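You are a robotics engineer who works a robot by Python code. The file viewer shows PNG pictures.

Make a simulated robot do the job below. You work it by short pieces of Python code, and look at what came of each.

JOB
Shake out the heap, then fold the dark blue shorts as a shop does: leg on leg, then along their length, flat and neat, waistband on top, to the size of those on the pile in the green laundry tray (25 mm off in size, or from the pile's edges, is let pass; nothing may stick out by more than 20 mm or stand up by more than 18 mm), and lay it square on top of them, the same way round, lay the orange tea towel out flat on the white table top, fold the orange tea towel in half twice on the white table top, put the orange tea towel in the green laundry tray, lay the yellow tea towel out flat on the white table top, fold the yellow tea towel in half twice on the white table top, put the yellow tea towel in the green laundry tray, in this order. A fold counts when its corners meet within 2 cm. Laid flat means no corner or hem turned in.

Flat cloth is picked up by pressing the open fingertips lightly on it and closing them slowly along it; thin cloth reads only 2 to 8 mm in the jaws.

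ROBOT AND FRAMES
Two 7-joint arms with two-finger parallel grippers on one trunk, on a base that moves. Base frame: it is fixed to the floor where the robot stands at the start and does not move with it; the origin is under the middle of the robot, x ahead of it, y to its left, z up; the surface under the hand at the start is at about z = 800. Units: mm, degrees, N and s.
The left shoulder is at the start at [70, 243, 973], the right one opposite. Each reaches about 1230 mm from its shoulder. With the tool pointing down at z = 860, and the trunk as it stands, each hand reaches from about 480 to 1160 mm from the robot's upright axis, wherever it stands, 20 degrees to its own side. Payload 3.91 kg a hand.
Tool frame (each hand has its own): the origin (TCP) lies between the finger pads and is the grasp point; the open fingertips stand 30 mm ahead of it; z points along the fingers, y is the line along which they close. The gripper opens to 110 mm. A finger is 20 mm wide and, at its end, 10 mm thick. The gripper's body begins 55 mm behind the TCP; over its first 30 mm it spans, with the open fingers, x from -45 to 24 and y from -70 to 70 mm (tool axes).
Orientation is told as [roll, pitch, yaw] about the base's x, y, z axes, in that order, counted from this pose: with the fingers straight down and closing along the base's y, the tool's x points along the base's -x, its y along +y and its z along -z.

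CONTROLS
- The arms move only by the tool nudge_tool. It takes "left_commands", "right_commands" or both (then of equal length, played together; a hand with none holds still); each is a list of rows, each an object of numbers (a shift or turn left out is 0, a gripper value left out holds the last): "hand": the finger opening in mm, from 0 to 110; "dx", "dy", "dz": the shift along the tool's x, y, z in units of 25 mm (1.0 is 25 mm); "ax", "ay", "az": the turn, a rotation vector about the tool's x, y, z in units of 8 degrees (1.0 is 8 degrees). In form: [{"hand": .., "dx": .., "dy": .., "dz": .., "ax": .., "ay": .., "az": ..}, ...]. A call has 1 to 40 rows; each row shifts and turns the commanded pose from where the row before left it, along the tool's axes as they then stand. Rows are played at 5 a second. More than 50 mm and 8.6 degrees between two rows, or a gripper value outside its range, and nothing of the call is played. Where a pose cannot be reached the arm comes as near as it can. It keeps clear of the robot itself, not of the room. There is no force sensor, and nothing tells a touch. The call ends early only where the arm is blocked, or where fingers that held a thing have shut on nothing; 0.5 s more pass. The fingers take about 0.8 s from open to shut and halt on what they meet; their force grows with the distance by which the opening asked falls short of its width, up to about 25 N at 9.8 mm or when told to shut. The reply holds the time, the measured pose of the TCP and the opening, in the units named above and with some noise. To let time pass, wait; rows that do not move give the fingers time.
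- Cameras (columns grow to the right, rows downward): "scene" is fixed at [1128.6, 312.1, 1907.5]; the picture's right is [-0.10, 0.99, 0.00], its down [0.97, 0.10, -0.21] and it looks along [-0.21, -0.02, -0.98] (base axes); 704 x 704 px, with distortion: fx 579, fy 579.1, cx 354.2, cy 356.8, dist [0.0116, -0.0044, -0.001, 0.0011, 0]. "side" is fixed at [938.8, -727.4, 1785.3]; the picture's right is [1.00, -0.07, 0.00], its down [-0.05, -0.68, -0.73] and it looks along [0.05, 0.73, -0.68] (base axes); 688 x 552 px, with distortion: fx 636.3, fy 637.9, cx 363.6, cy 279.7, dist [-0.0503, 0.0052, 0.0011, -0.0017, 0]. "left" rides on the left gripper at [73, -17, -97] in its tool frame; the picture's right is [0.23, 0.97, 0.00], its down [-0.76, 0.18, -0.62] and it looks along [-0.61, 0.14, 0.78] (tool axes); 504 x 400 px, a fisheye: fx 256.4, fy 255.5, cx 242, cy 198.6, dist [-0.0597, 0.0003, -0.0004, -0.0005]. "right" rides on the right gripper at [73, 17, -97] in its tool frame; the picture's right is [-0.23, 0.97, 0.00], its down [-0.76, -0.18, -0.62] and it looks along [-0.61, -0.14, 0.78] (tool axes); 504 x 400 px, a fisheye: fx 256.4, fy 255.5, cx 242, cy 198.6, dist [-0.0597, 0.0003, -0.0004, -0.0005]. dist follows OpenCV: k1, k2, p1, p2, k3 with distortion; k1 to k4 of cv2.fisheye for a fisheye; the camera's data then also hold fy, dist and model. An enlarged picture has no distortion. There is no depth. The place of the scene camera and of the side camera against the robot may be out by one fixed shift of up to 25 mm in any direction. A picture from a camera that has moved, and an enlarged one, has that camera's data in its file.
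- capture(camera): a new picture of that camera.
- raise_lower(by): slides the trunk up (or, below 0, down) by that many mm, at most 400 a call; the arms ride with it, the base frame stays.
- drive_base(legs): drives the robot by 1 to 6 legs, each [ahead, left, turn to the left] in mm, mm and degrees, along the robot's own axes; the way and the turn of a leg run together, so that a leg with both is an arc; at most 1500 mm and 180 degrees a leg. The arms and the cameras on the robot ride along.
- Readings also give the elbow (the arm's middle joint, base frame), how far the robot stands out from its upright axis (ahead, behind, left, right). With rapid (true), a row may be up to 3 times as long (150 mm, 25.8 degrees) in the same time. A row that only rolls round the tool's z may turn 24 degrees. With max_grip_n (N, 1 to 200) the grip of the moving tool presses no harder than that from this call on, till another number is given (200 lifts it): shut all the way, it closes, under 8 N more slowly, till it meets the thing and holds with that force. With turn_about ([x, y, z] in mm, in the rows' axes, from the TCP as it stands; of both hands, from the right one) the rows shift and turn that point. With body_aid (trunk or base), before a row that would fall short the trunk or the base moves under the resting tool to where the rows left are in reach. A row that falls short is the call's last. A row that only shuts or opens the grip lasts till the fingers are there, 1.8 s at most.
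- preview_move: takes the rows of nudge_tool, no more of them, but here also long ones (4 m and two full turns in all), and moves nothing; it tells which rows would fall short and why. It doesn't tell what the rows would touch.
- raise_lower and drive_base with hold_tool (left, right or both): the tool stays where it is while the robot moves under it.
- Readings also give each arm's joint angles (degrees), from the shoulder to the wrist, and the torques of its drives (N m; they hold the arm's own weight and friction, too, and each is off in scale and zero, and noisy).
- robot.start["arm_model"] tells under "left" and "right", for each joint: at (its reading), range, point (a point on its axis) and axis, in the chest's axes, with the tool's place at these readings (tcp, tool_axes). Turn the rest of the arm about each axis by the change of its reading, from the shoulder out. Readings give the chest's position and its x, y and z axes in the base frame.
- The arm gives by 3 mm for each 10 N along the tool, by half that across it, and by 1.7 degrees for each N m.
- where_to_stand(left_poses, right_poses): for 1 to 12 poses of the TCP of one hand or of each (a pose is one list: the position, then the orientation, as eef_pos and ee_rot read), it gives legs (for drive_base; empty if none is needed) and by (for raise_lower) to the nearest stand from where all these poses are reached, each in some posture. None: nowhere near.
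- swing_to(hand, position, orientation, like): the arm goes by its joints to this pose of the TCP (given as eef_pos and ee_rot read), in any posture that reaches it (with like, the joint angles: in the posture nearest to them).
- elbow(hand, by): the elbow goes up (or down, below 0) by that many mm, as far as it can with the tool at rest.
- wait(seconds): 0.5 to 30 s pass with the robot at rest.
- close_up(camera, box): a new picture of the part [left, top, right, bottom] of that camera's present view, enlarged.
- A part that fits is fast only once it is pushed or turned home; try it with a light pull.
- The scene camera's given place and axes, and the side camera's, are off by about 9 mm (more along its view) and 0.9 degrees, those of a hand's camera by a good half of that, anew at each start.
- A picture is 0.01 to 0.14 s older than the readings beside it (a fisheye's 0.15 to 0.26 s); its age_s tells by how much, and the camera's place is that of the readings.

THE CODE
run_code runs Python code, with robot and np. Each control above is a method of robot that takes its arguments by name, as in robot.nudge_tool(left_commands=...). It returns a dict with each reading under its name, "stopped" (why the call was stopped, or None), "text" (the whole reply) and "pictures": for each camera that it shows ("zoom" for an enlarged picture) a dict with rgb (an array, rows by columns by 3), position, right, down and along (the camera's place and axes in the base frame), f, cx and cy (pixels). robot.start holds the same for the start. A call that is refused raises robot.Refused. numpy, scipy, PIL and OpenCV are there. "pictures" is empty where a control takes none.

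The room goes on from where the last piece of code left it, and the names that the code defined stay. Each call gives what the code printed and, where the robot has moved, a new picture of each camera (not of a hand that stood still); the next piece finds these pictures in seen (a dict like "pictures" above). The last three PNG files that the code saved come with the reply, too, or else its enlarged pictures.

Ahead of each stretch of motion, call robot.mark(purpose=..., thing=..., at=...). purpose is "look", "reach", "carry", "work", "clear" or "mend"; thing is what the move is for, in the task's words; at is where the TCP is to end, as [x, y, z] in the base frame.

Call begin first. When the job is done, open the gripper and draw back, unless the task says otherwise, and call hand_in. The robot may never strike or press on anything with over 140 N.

Request:
begin()

```text
The code runs in /workdir/runs/start0.
time: 0.0
left_eef_pos: [580.9, 590.9, 1055.0]
left_ee_rot: [0.0, 0.3, 0.0]
left_finger_gap: 109.9
left_joint angles: [103.2, -17.6, 72.6, 108.4, 70.9, 105.7, 84.6]
left_joint torques: [45.62, -2.78, -19.46, -5.17, -0.25, 0.26, -0.04]
left_elbow: [580.0, 113.0, 1104.0]
right_eef_pos: [737.8, -59.0, 1136.1]
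right_ee_rot: [0.0, 0.1, 0.0]
right_finger_gap: 109.9
right_joint angles: [124.4, 30.1, -97.7, 93.1, -60.3, 98.1, -116.9]
right_joint torques: [50.32, 0.15, 14.93, -7.74, -0.14, 0.19, 0.06]
right_elbow: [474.0, -482.0, 1244.0]
trunk travel left (down, up): [-418.0, 522.0]
robot x, y, heading: [1.3, -1.3, -0.2]
stands out: [800.0, 270.0, 660.0, 570.0]
chest position: [9.9, -0.3, 972.5]
chest axes: [[0.9999, -0.0001, -0.0101], [0.0001, 1.0, 0.0003], [0.0101, -0.0003, 0.9999]]
at 0 s; pictures: scene, right, left, side
```

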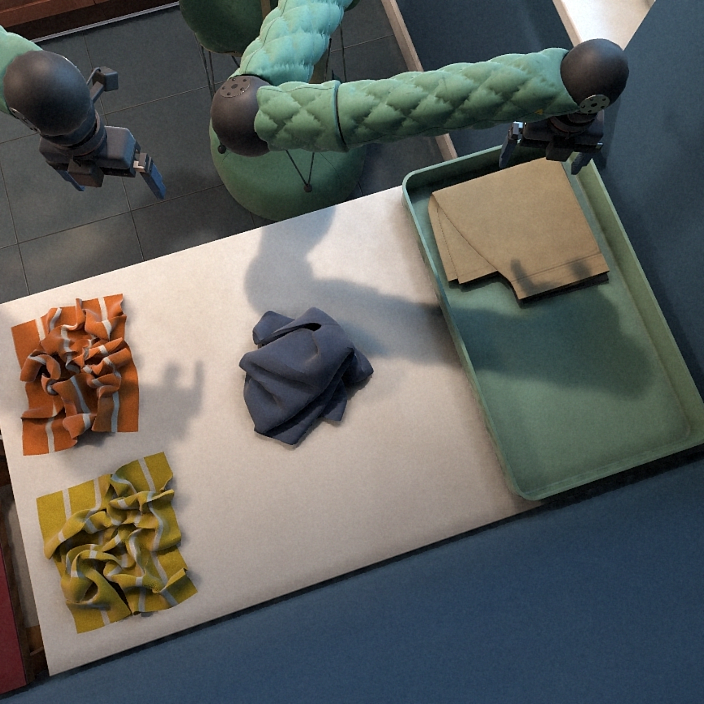

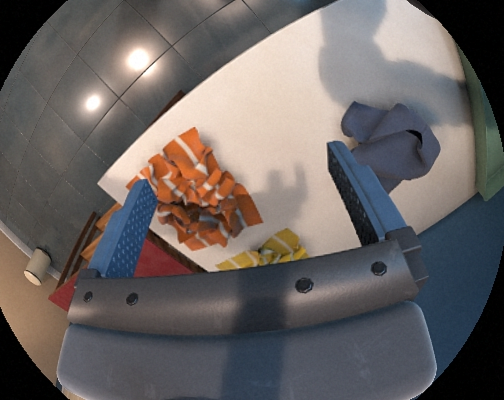

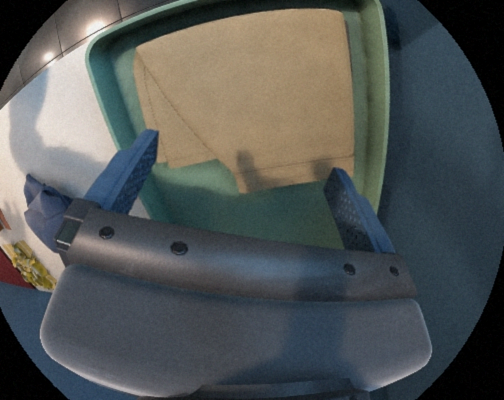

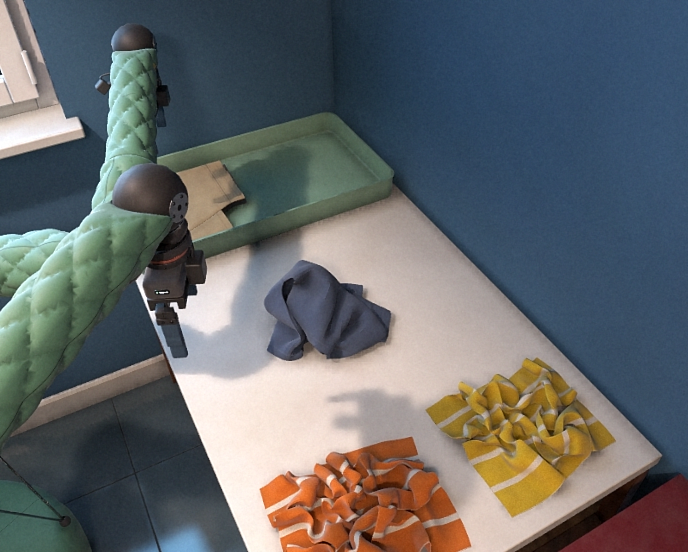

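```python
import numpy as np, cv2, json
from PIL import Image
print(robot.start.keys())
for k,v in robot.start['pictures'].items():
    print(k,{a:(b if a!='rgb' else b.shape) for a,b in v.items()})
print(robot.start['arm_model'])
r=robot.close_up(camera='scene',box=[220,280,400,460]); print(r['text']); print({a:(b if a!='rgb' else b.shape) for a,b in r['pictures']['zoom'].items()})
Image.fromarray(r['pictures']['zoom']['rgb']).save('a.png')
r=robot.close_up(camera='scene',box=[400,120,640,360]);Image.fromarray(r['pictures']['zoom']['rgb']).save('b.png')
r=robot.close_up(camera='side',box=[240,230,420,390]);Image.fromarray(r['pictures']['zoom']['rgb']).save('c.png')
```

```text
dict_keys(['stopped', 'text', 'time', 'left_eef_pos', 'left_ee_rot', 'left_finger_gap', 'left_joint angles', 'left_joint torques', 'left_elbow', 'right_eef_pos', 'right_ee_rot', 'right_finger_gap', 'right_joint angles', 'right_joint torques', 'right_elbow', 'trunk travel left (down, up)', 'robot x, y, heading', 'stands out', 'chest position', 'chest axes', 'pictures', 'arm_model'])
scene {'position': array([1128.6,  312.1, 1907.5]), 'right': array([-0.1025,  0.9947,  0.    ]), 'down': array([ 0.9724,  0.1002, -0.2109]), 'along': array([-0.2098, -0.0216, -0.9775]), 'f': 579.0, 'cx': 354.2, 'cy': 356.8, 'fy': 579.1, 'dist': array([ 0.0116, -0.0044, -0.001 ,  0.0011,  0.    ]), 'model': 'radial', 'age_s': 0.109, 'rgb': (704, 704, 3)}
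right {'position': array([ 665. ,  -41.9, 1234.1]), 'right': array([2.287e-01, 9.735e-01, 2.000e-04]), 'down': array([ 0.762 , -0.1791,  0.6223]), 'along': array([ 0.6058, -0.1421, -0.7828]), 'f': 256.4, 'cx': 242.0, 'cy': 198.6, 'fy': 255.5, 'dist': array([-0.0597,  0.0003, -0.0004, -0.0005]), 'model': 'fisheye', 'age_s': 0.232, 'rgb': (400, 504, 3)}
left {'position': array([ 508.9,  573.8, 1153.2]), 'right': array([-0.2261,  0.9741,  0.0017]), 'down': array([0.7654, 0.1766, 0.6188]), 'along': array([ 0.6025,  0.1413, -0.7855]), 'f': 256.4, 'cx': 242.0, 'cy': 198.6, 'fy': 255.5, 'dist': array([-0.0597,  0.0003, -0.0004, -0.0005]), 'model': 'fisheye', 'age_s': 0.182, 'rgb': (400, 504, 3)}
side {'position': array([ 938.8, -727.4, 1785.3]), 'right': array([ 0.9978, -0.0664,  0.    ]), 'down': array([-0.0454, -0.683 , -0.729 ]), 'along': array([ 0.0484,  0.7274, -0.6845]), 'f': 636.3, 'cx': 363.6, 'cy': 279.7, 'fy': 637.9, 'dist': array([-0.0503,  0.0052,  0.0011, -0.0017,  0.    ]), 'model': 'radial', 'age_s': 0.099, 'rgb': (552, 688, 3)}
{'left': {'at': [103.21, -17.57, 72.56, 108.37, 70.86, 105.75, 84.62], 'range': [[-66.0, 170.0], [-23.0, 147.0], [-147.0, 147.0], [2.0, 144.0], [-164.0, 164.0], [-115.0, 115.0], [-172.0, 172.0]], 'point': [[60.1, 156.2, 1.3], [60.1, 242.8, 1.3], [210.3, 193.8, 38.2], [568.6, 113.3, 137.6], [588.6, 266.4, 192.8], [556.7, 591.8, 284.3], [557.4, 591.7, 229.3]], 'axis': [[0.0, -1.0, 0.0003], [-0.2384, 0.0003, 0.9712], [-0.9258, 0.3019, -0.2274], [-0.3153, -0.2854, 0.905], [0.0941, -0.9584, -0.2695], [-0.9955, -0.0938, -0.014], [-0.0142, 0.0007, 0.9999]], 'slides': [False, False, False, False, False, False, False], 'tcp': [559.3, 591.6, 94.3], 'tool_axes': [[-0.9999, 0.0, -0.0142], [0.0, 1.0, -0.0007], [0.0142, -0.0007, -0.9999]]}, 'right': {'at':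 [124.42, 30.14, -97.72, 93.09, -60.3, 98.05, -116.92], 'range': [[-66.0, 170.0], [-23.0, 147.0], [-147.0, 147.0], [2.0, 144.0], [-164.0, 164.0], [-115.0, 115.0], [-172.0, 172.0]], 'point': [[60.1, -155.6, 1.4], [60.1, -242.2, 1.4], [175.1, -323.6, 81.9], [461.2, -481.9, 276.3], [559.6, -357.7, 318.7], [711.0, -58.1, 369.0], [712.0, -58.1, 314.0]], 'axis': [[0.0, -1.0, 0.0003], [0.5736, -0.0003, -0.8191], [0.7084, -0.502, 0.4962], [-0.5132, 0.1165, 0.8504], [0.4458, 0.8828, 0.1481], [-0.8913, 0.453, -0.0172], [0.019, -0.0005, -0.9998]], 'slides': [False, False, False, False, False, False, False], 'tcp': [714.6, -58.2, 179.0], 'tool_axes': [[-0.9998, 0.0002, -0.019], [0.0002, 1.0, -0.0005], [0.019, -0.0005, -0.9998]]}}
3.91 times; it has an f, cx and cy of its own
{'position': array([1128.6,  312.1, 1907.5]), 'right': array([-0.1025,  0.9947,  0.    ]), 'down': array([ 0.9724,  0.1002, -0.2109]), 'along': array([-0.2098, -0.0216, -0.9775]), 'f': 2263.8, 'cx': 524.8, 'cy': 300.0, 'age_s': 0.109, 'rgb': (704, 704, 3)}
at 0 s; pictures: a.png, b.png, c.png
```

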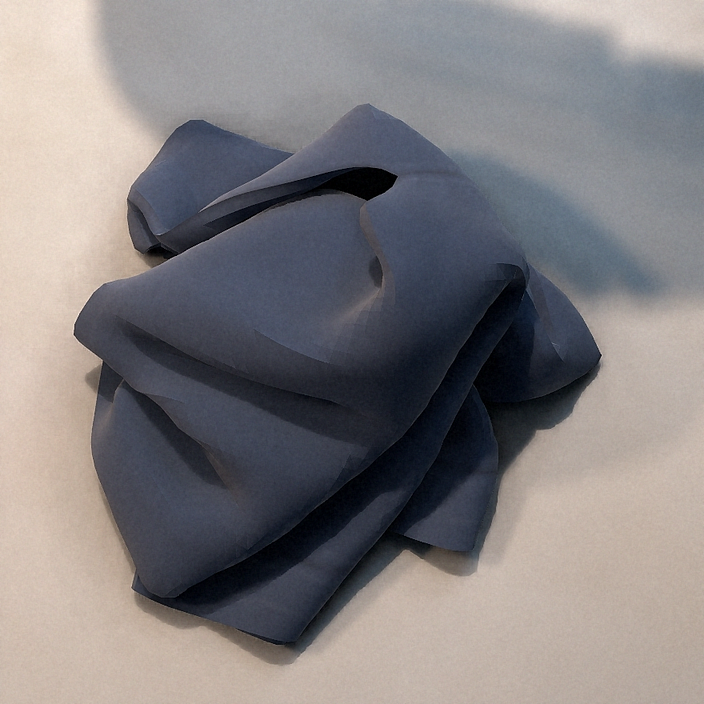

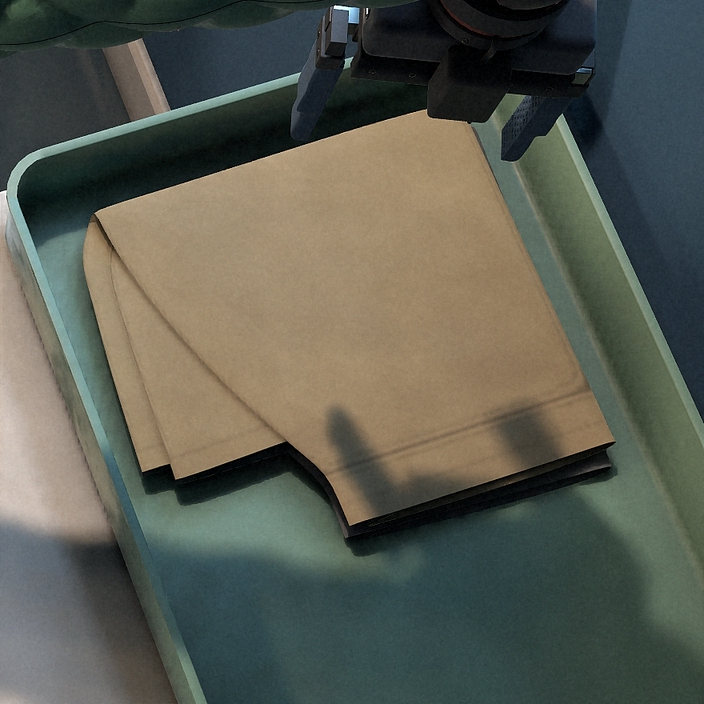

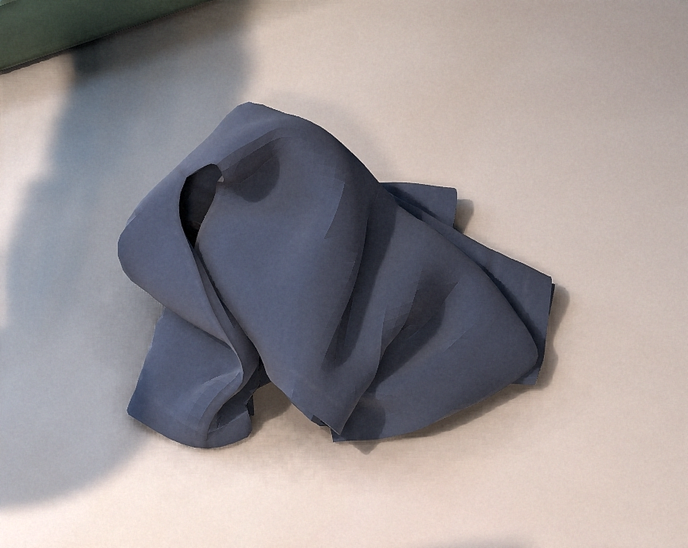

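```python
def _R(c): return np.array([c['right'],c['down'],c['along']],float)
def proj(c,P):
    P=np.asarray(P,float); sh=P.shape[:-1]; Q=(P.reshape(-1,3)-c['position'])@_R(c).T
    x=Q[:,0]/Q[:,2]; y=Q[:,1]/Q[:,2]; m=c.get('model'); fy=c.get('fy',c['f'])
    if m=='radial':
        k1,k2,p1,p2,k3=c['dist']; r2=x*x+y*y; s=1+k1*r2+k2*r2**2+k3*r2**3
        x,y=x*s+2*p1*x*y+p2*(r2+2*x*x), y*s+p1*(r2+2*y*y)+2*p2*x*y
    elif m=='fisheye':
        rr=np.hypot(Q[:,0],Q[:,1]); t=np.arctan2(rr,Q[:,2]); k=c['dist']
        td=t*(1+k[0]*t**2+k[1]*t**4+k[2]*t**6+k[3]*t**8); x=Q[:,0]/np.maximum(rr,1e-9)*td; y=Q[:,1]/np.maximum(rr,1e-9)*td
    return np.stack([c['f']*x+c['cx'],fy*y+c['cy']],-1).reshape(*sh,2)
def ray(c,uv):
    m=c.get('model'); K=np.array([[c['f'],0,c['cx']],[0,c.get('fy',c['f']),c['cy']],[0,0,1]]); p=np.array(uv,float).reshape(1,1,2)
    if m=='radial': q=cv2.undistortPoints(p,K,np.array(c['dist']))[0,0]
    elif m=='fisheye': q=cv2.fisheye.undistortPoints(p,K,np.array(c['dist']))[0,0]
    else: q=((uv[0]-c['cx'])/c['f'],(uv[1]-c['cy'])/c['f'])
    d=np.array([q[0],q[1],1])@_R(c); return d/np.linalg.norm(d)
def onz(c,uv,z=800):
    d=ray(c,uv); return c['position']+d*(z-c['position'][2])/d[2]
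def tri(*obs):
    A=np.zeros((3,3));b=np.zeros(3)
    for c,uv in obs:
        d=ray(c,uv);M=np.eye(3)-np.outer(d,d);A+=M;b+=M@c['position']
    P=np.linalg.solve(A,b)
    return P,[round(float(np.linalg.norm(np.cross(P-c['position'],ray(c,uv)))),1) for c,uv in obs]
S=robot.start['pictures']
for a,b in [((49,675),(662,456)),((540,500),(394,192)),((78,632),(514,517)),((164,451),(426,409)),((137,431),(413,437)),((293,445),(386,331)),((373,372),(303,258))]:
    print(a,tri((S['scene'],a),(S['side'],b)),onz(S['scene'],a).round(),onz(S['side'],b).round())
for a in [(0,303),(402,186),(49,675),(540,502),(403,185),(525,498),(703,445),(585,150)]: print(a,onz(S['scene'],a).round())
r=robot.close_up(camera='scene',box=[0,270,200,470]);Image.fromarray(r['pictures']['zoom']['rgb']).save('a.png')
r=robot.close_up(camera='scene',box=[10,440,220,650]);Image.fromarray(r['pictures']['zoom']['rgb']).save('b.png')
r=robot.close_up(camera='side',box=[150,100,400,300]);Image.fromarray(r['pictures']['zoom']['rgb']).save('c.png')
```

```text
(49, 675) (array([1502.1184992 , -176.56808926,  814.1315225 ]), [3.8, 3.8]) [1511. -184.  800.] [1506. -169.  800.]
(540, 500) (array([1119.35278005,  661.37965775,  792.84612341]), [6.7, 6.7]) [1126.  658.  800.] [1112.  653.  800.]
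(78, 632) (array([1361.54774665, -187.4137186 ,  676.38215199]), [106.3, 106.3]) [1437. -148.  800.] [1216. -259.  800.]
(164, 451) (array([1104.39750881,  -46.853188  ,  810.91762031]), [4.9, 4.9]) [1109.  -51.  800.] [1101.  -39.  800.]
(137, 431) (array([1073.04332927, -104.17532274,  810.14099741]), [4.6, 4.6]) [1077. -109.  800.] [1070.  -97.  800.]
(293, 445) (array([1059.69339206,  187.96620113,  767.81616901]), [11.7, 11.7]) [1073.  190.  800.] [1045.  161.  800.]
(373, 372) (array([901.4483236 , 329.18626125, 857.12969405]), [26.4, 26.4]) [917. 327. 800.] [871. 403. 800.]
(0, 303) [ 855. -426.  800.]
(402, 186) [518. 349. 800.]
(49, 675) [1511. -184.  800.]
(540, 502) [1130.  658.  800.]
(403, 185) [516. 351. 800.]
(525, 498) [1125.  630.  800.]
(703, 445) [993. 959. 800.]
(585, 150) [397. 726. 800.]
at 0 s; pictures: a.png, b.png, c.png
```

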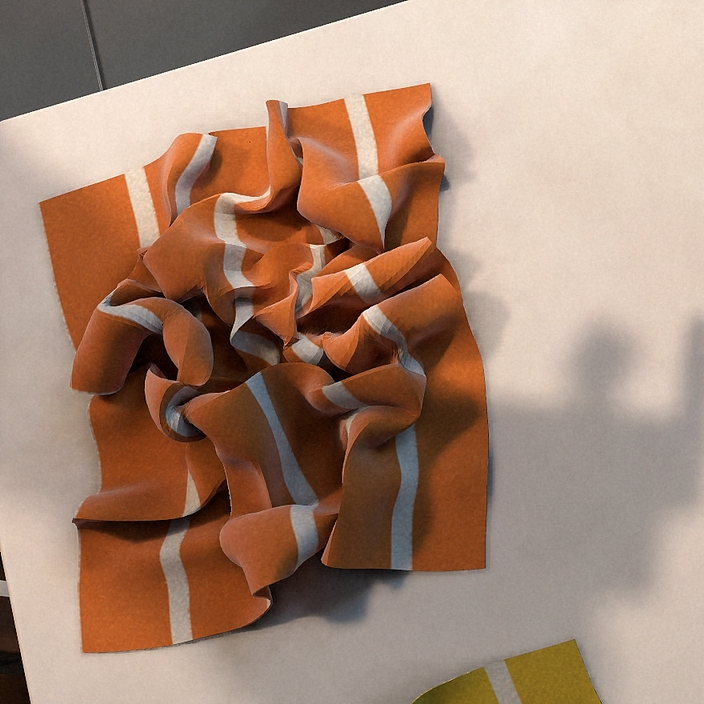

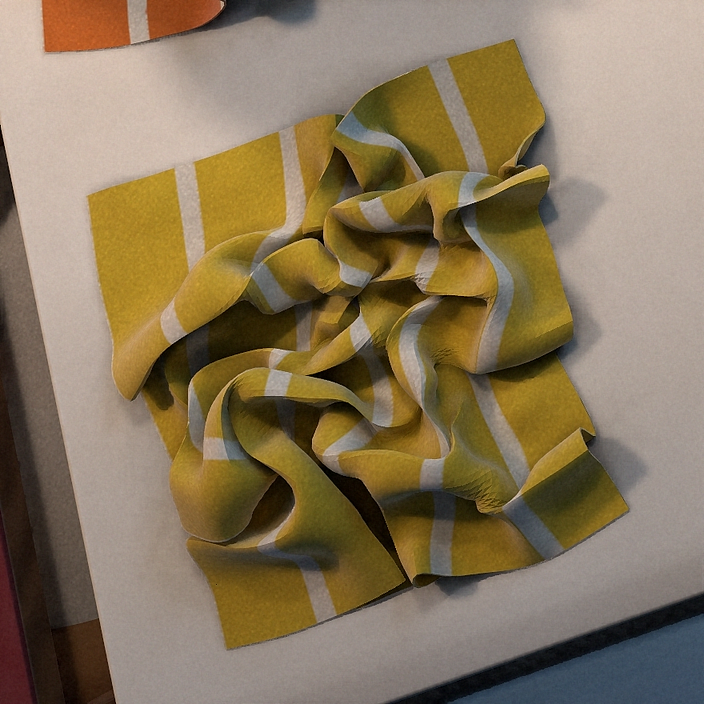

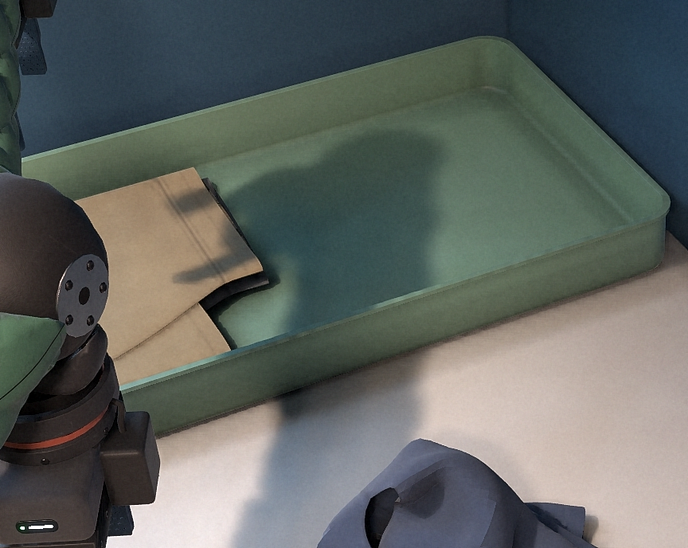

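```python
TH=np.radians(23.5); EU=np.array([np.cos(TH),np.sin(TH),0]); EV=np.array([-np.sin(TH),np.cos(TH),0]); EZ=np.array([0,0,1.])
def W(u,v,z): return u*EU+v*EV+z*EZ
def T(P): P=np.asarray(P,float); return np.array([P@EU,P@EV,P[2]])
def top(c,u0,u1,v0,v1,z=800,s=1.0,grid=50,name=None,gain=1.0,pts=()):
    # picture: up = +u (away from the robot), left = +v
    nu=int((u1-u0)*s);nv=int((v1-v0)*s)
    uu=u1-(np.arange(nu)+.5)/s; vv=v1-(np.arange(nv)+.5)/s
    P=uu[:,None,None]*EU+vv[None,:,None]*EV+z*EZ
    m=proj(c,P).astype(np.float32)
    im=cv2.remap(c['rgb'],m[...,0],m[...,1],cv2.INTER_CUBIC)
    if gain!=1: im=(255*np.clip(im/255.,0,1)**(1/gain)).astype(np.uint8)
    im=np.ascontiguousarray(im); raw=im.copy()
    if grid:
        ov=im.copy()
        for u in range(int(np.ceil(u0/grid))*grid,int(u1),grid):
            y=int((u1-u)*s); cv2.line(ov,(0,y),(nv,y),(255,255,0),1); cv2.putText(im,str(u),(2,y-2),0,0.4,(255,0,0),1); cv2.putText(ov,str(u),(2,y-2),0,0.4,(255,0,0),1)
        for v in range(int(np.ceil(v0/grid))*grid,int(v1),grid):
            x=int((v1-v)*s); cv2.line(ov,(x,0),(x,nu),(255,255,0),1); cv2.putText(im,str(v),(x+2,12),0,0.4,(255,0,0),1); cv2.putText(ov,str(v),(x+2,12),0,0.4,(255,0,0),1)
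        im=cv2.addWeighted(im,0.75,ov,0.25,0)
    for p in pts: cv2.circle(im,(int((v1-p[1])*s),int((u1-p[0])*s)),3,(255,0,255),-1)
    if name: Image.fromarray(im).save(name)
    return raw
top(S['scene'],500,1400,-850,600,name='a.png',s=0.9)
r=robot.close_up(camera='scene',box=[40,110,180,250]);ZA=r['pictures']['zoom'];Image.fromarray(ZA['rgb']).save('b.png')
r=robot.close_up(camera='side',box=[120,260,240,380]);ZB=r['pictures']['zoom'];Image.fromarray(ZB['rgb']).save('c.png')
for k,Z in (('scene',ZA),('side',ZB)):
    for s in (-1,1): print(k,proj(Z,np.array([737.8,-59+s*55,1106.1])), proj(Z,np.array([737.8,-59+s*65,1106.1])))
```

```text
scene [299.89637075 392.87179631] [267.06835503 389.74186484]
scene [662.07770037 427.40336084] [695.10114967 430.55192559]
side [408.04054454 364.05442973] [403.88790694 388.38581462]
side [449.65669886 120.21454597] [453.10596197 100.00441531]
at 0 s; pictures: a.png, b.png, c.png
```

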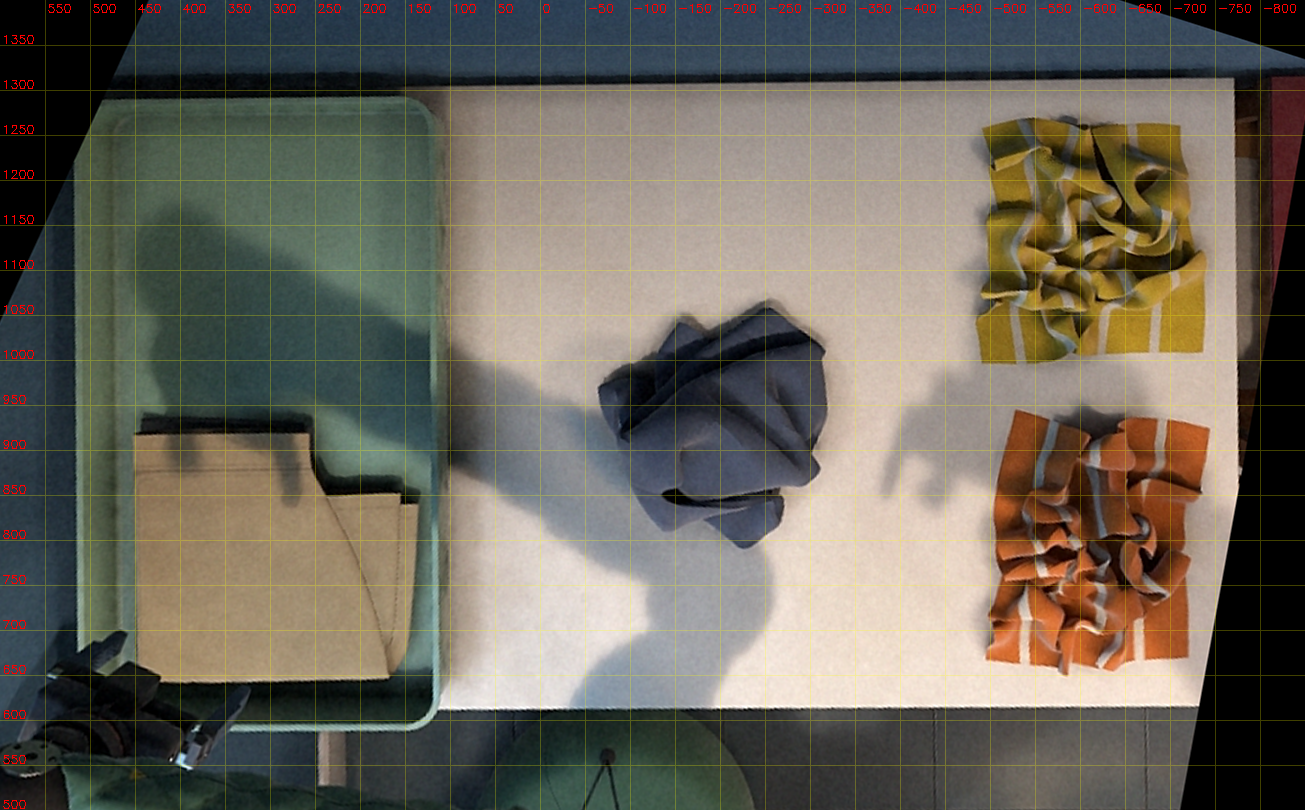

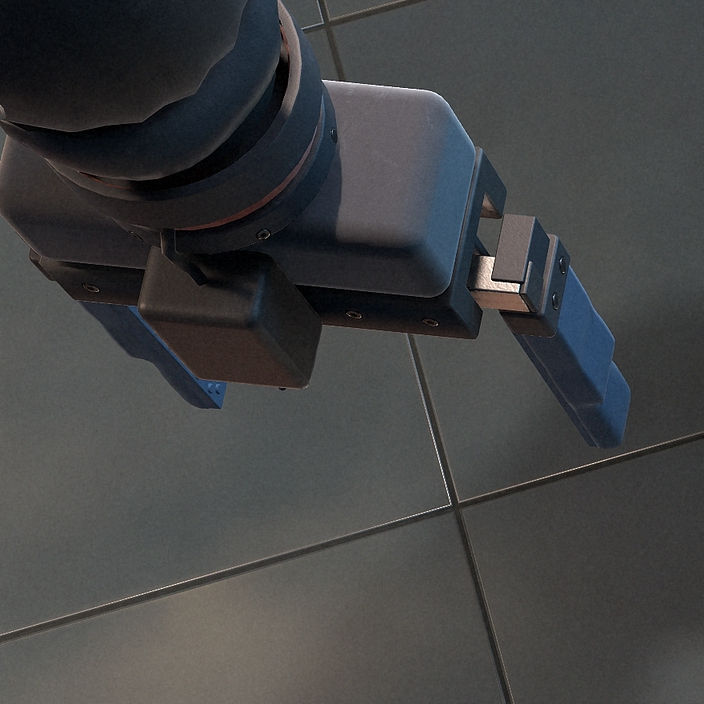

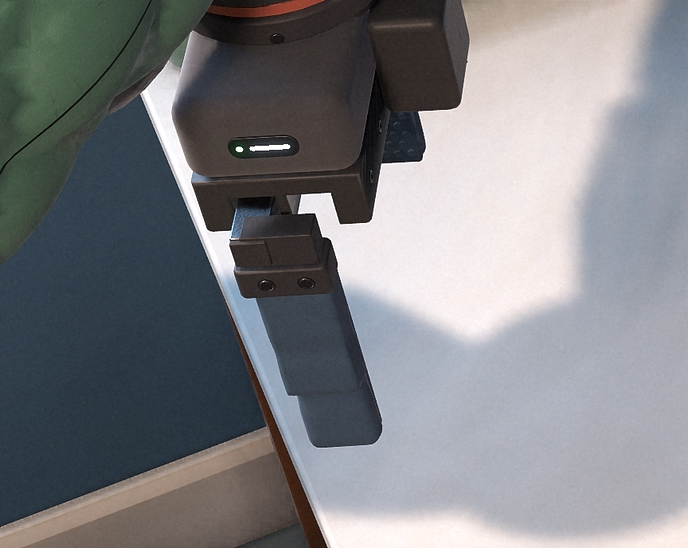

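```python
def zoom(cam,box,n=3):
    acc=None
    for i in range(n):
        Z=robot.close_up(camera=cam,box=[int(b) for b in box])['pictures']['zoom']; acc=Z['rgb'].astype(float) if acc is None else acc+Z['rgb']
    Z=dict(Z); Z['rgb']=(acc/n).astype(np.uint8); Z['fl']=acc/n; return Z
def show(Z,name,g=1.0,hi=255,sc=1.0,cl=0):
    im=Z.get('fl',Z['rgb']).astype(float)
    im=(255*np.clip(im/hi,0,1)**(1/g))
    if cl:
        b=cv2.GaussianBlur(im,(0,0),12); im=np.clip(b+(cv2.GaussianBlur(im,(0,0),0.8)-b)*cl,0,255)
    im=im.astype(np.uint8)
    if sc!=1: im=cv2.resize(im,None,fx=sc,fy=sc,interpolation=cv2.INTER_CUBIC)
    Image.fromarray(im).save(name)
H1=zoom('scene',[232,300,382,450],6); show(H1,'a.png',g=1.5,hi=150,sc=1.6,cl=2)
H2=zoom('side',[258,252,400,366],6); show(H2,'b.png',g=1.3,hi=170,sc=1.8,cl=2)
H3=zoom('right',[330,90,455,195],4); show(H3,'c.png',g=1.3,hi=190,sc=1.8,cl=2)
```

```text
at 0 s; pictures: a.png, b.png, c.png
```

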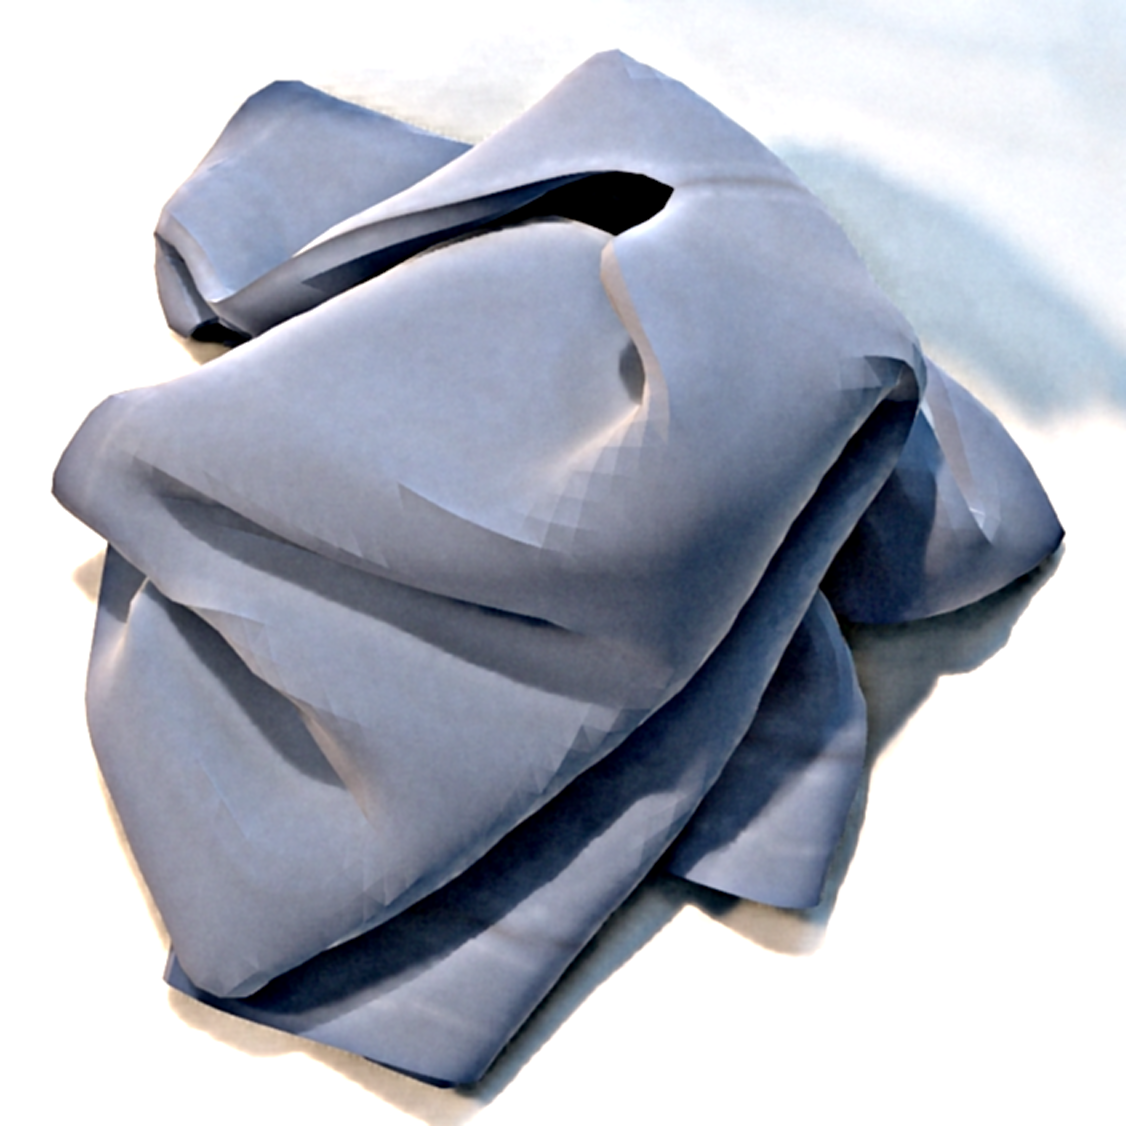

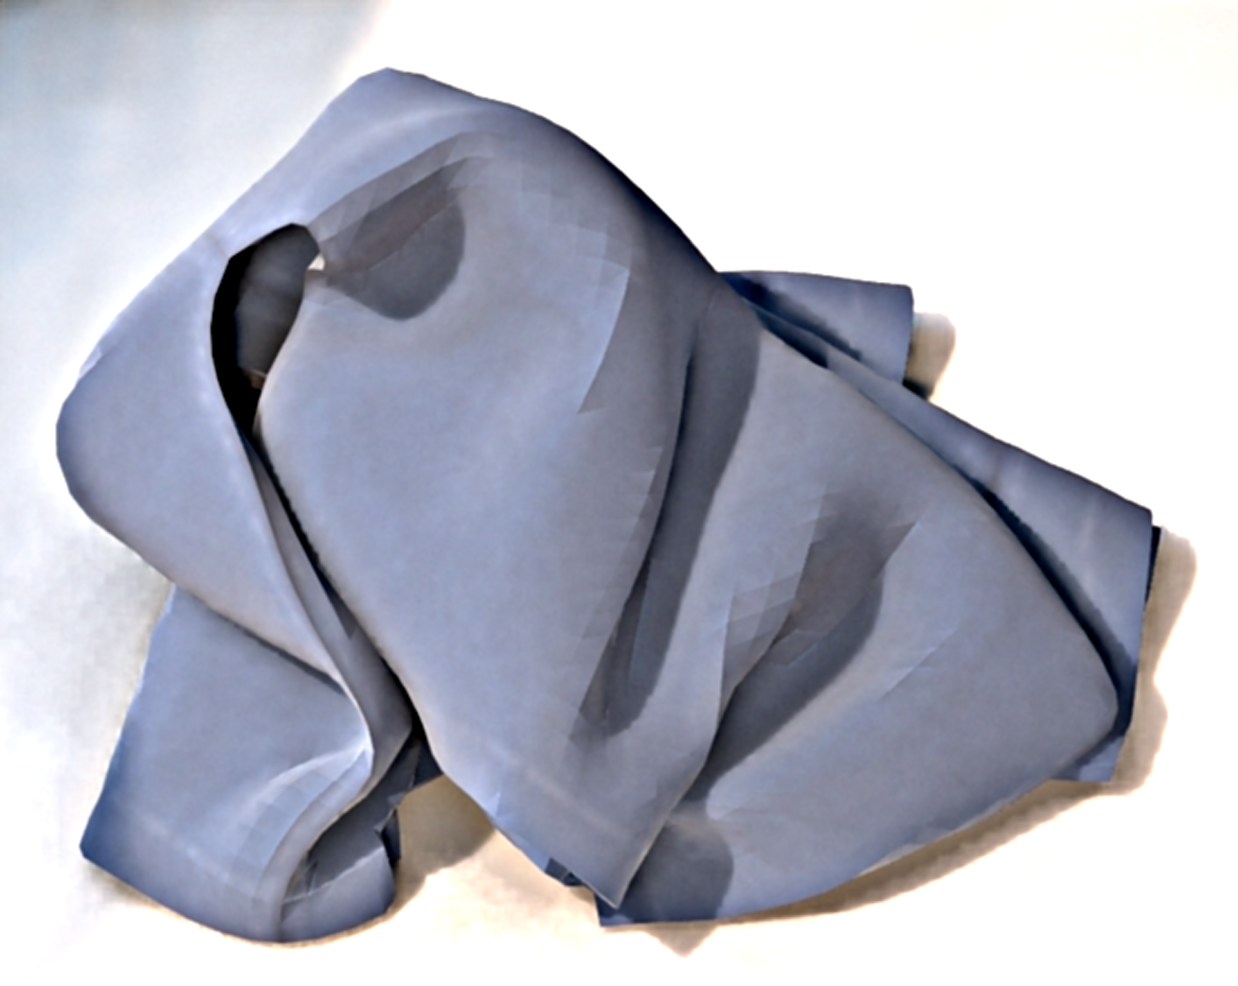

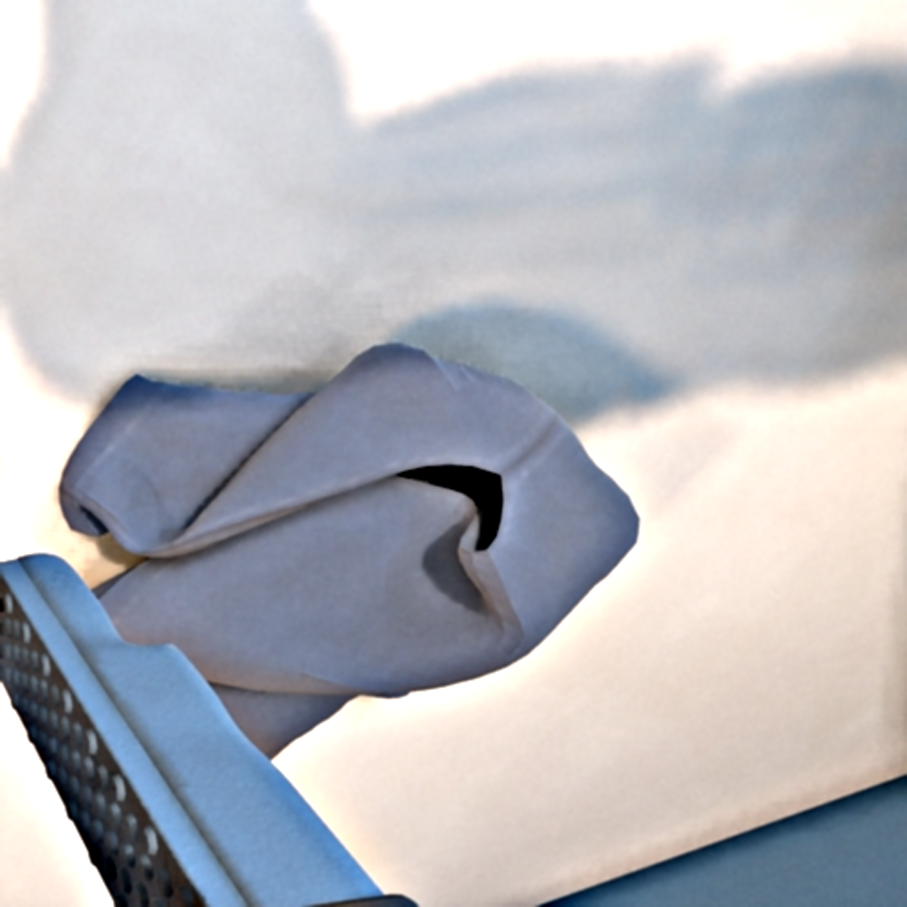

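```python
ZR=zoom('right',[85,105,320,285],2); show(ZR,'a.png',sc=2)
print({a:b for a,b in ZR.items() if a not in('rgb','fl')},ZR['rgb'].shape)
ZL=zoom('left',[110,0,380,210],2); show(ZL,'b.png',sc=2)
ZS=zoom('side',[240,340,688,552],2); show(ZS,'c.png',sc=2)
print(ZL['rgb'].shape,ZS['rgb'].shape)
```

```text
{'position': array([ 665. ,  -41.9, 1234.1]), 'right': array([2.287e-01, 9.735e-01, 2.000e-04]), 'down': array([ 0.762 , -0.1791,  0.6223]), 'along': array([ 0.6058, -0.1421, -0.7828]), 'f': 452.0, 'cx': 352.3, 'cy': 261.1, 'age_s': 0.232} (504, 504, 3)
(504, 504, 3) (548, 688, 3)
at 0 s; pictures: a.png, b.png, c.png
```

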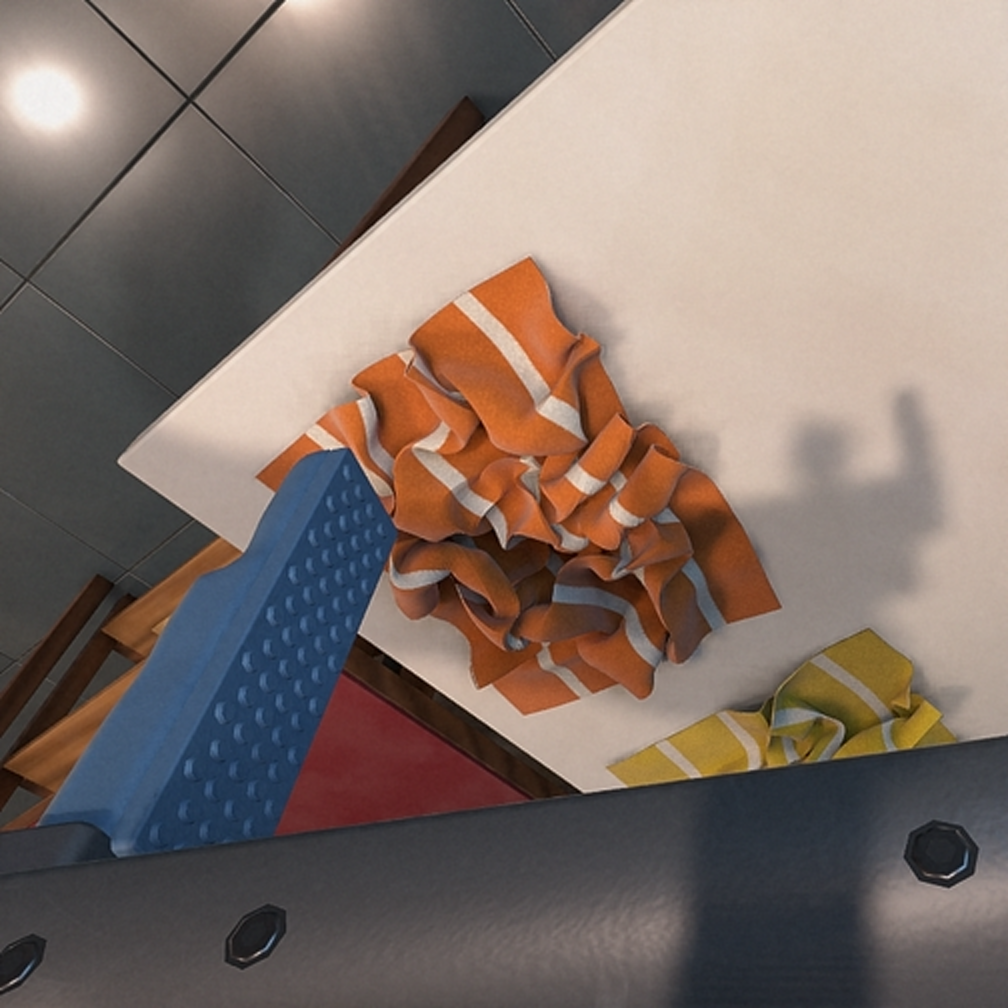

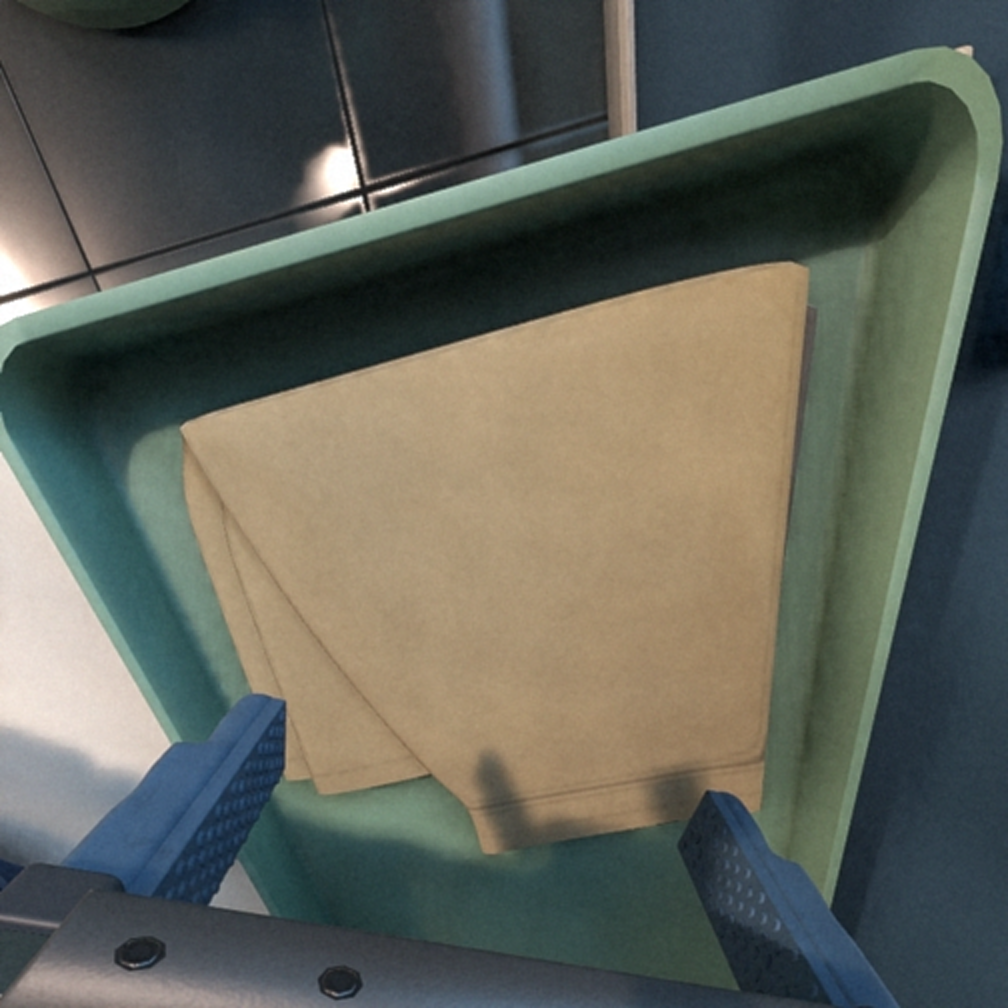

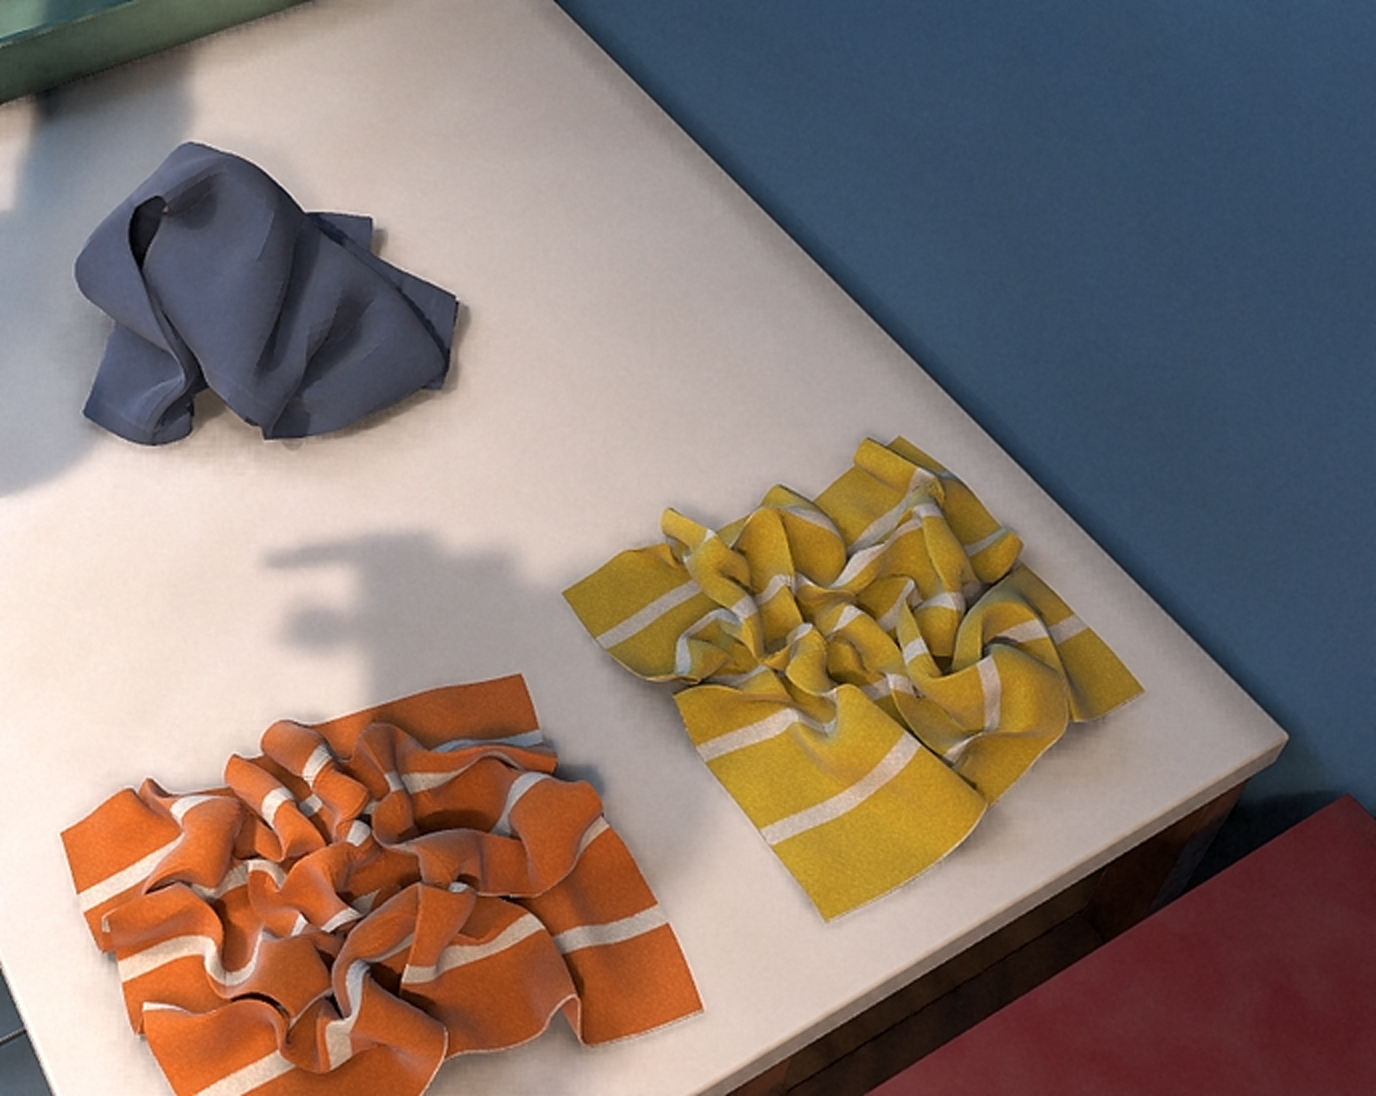

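```python
ZO=zoom('scene',[0,270,200,470],2); show(ZO,'a.png',sc=1.5)
ZY=zoom('scene',[10,440,260,690],2); show(ZY,'b.png',sc=1.5)
ZP=zoom('scene',[410,110,630,330],3); show(ZP,'c.png',sc=1.5,g=1.4)
```

```text
at 0 s; pictures: a.png, b.png, c.png
```

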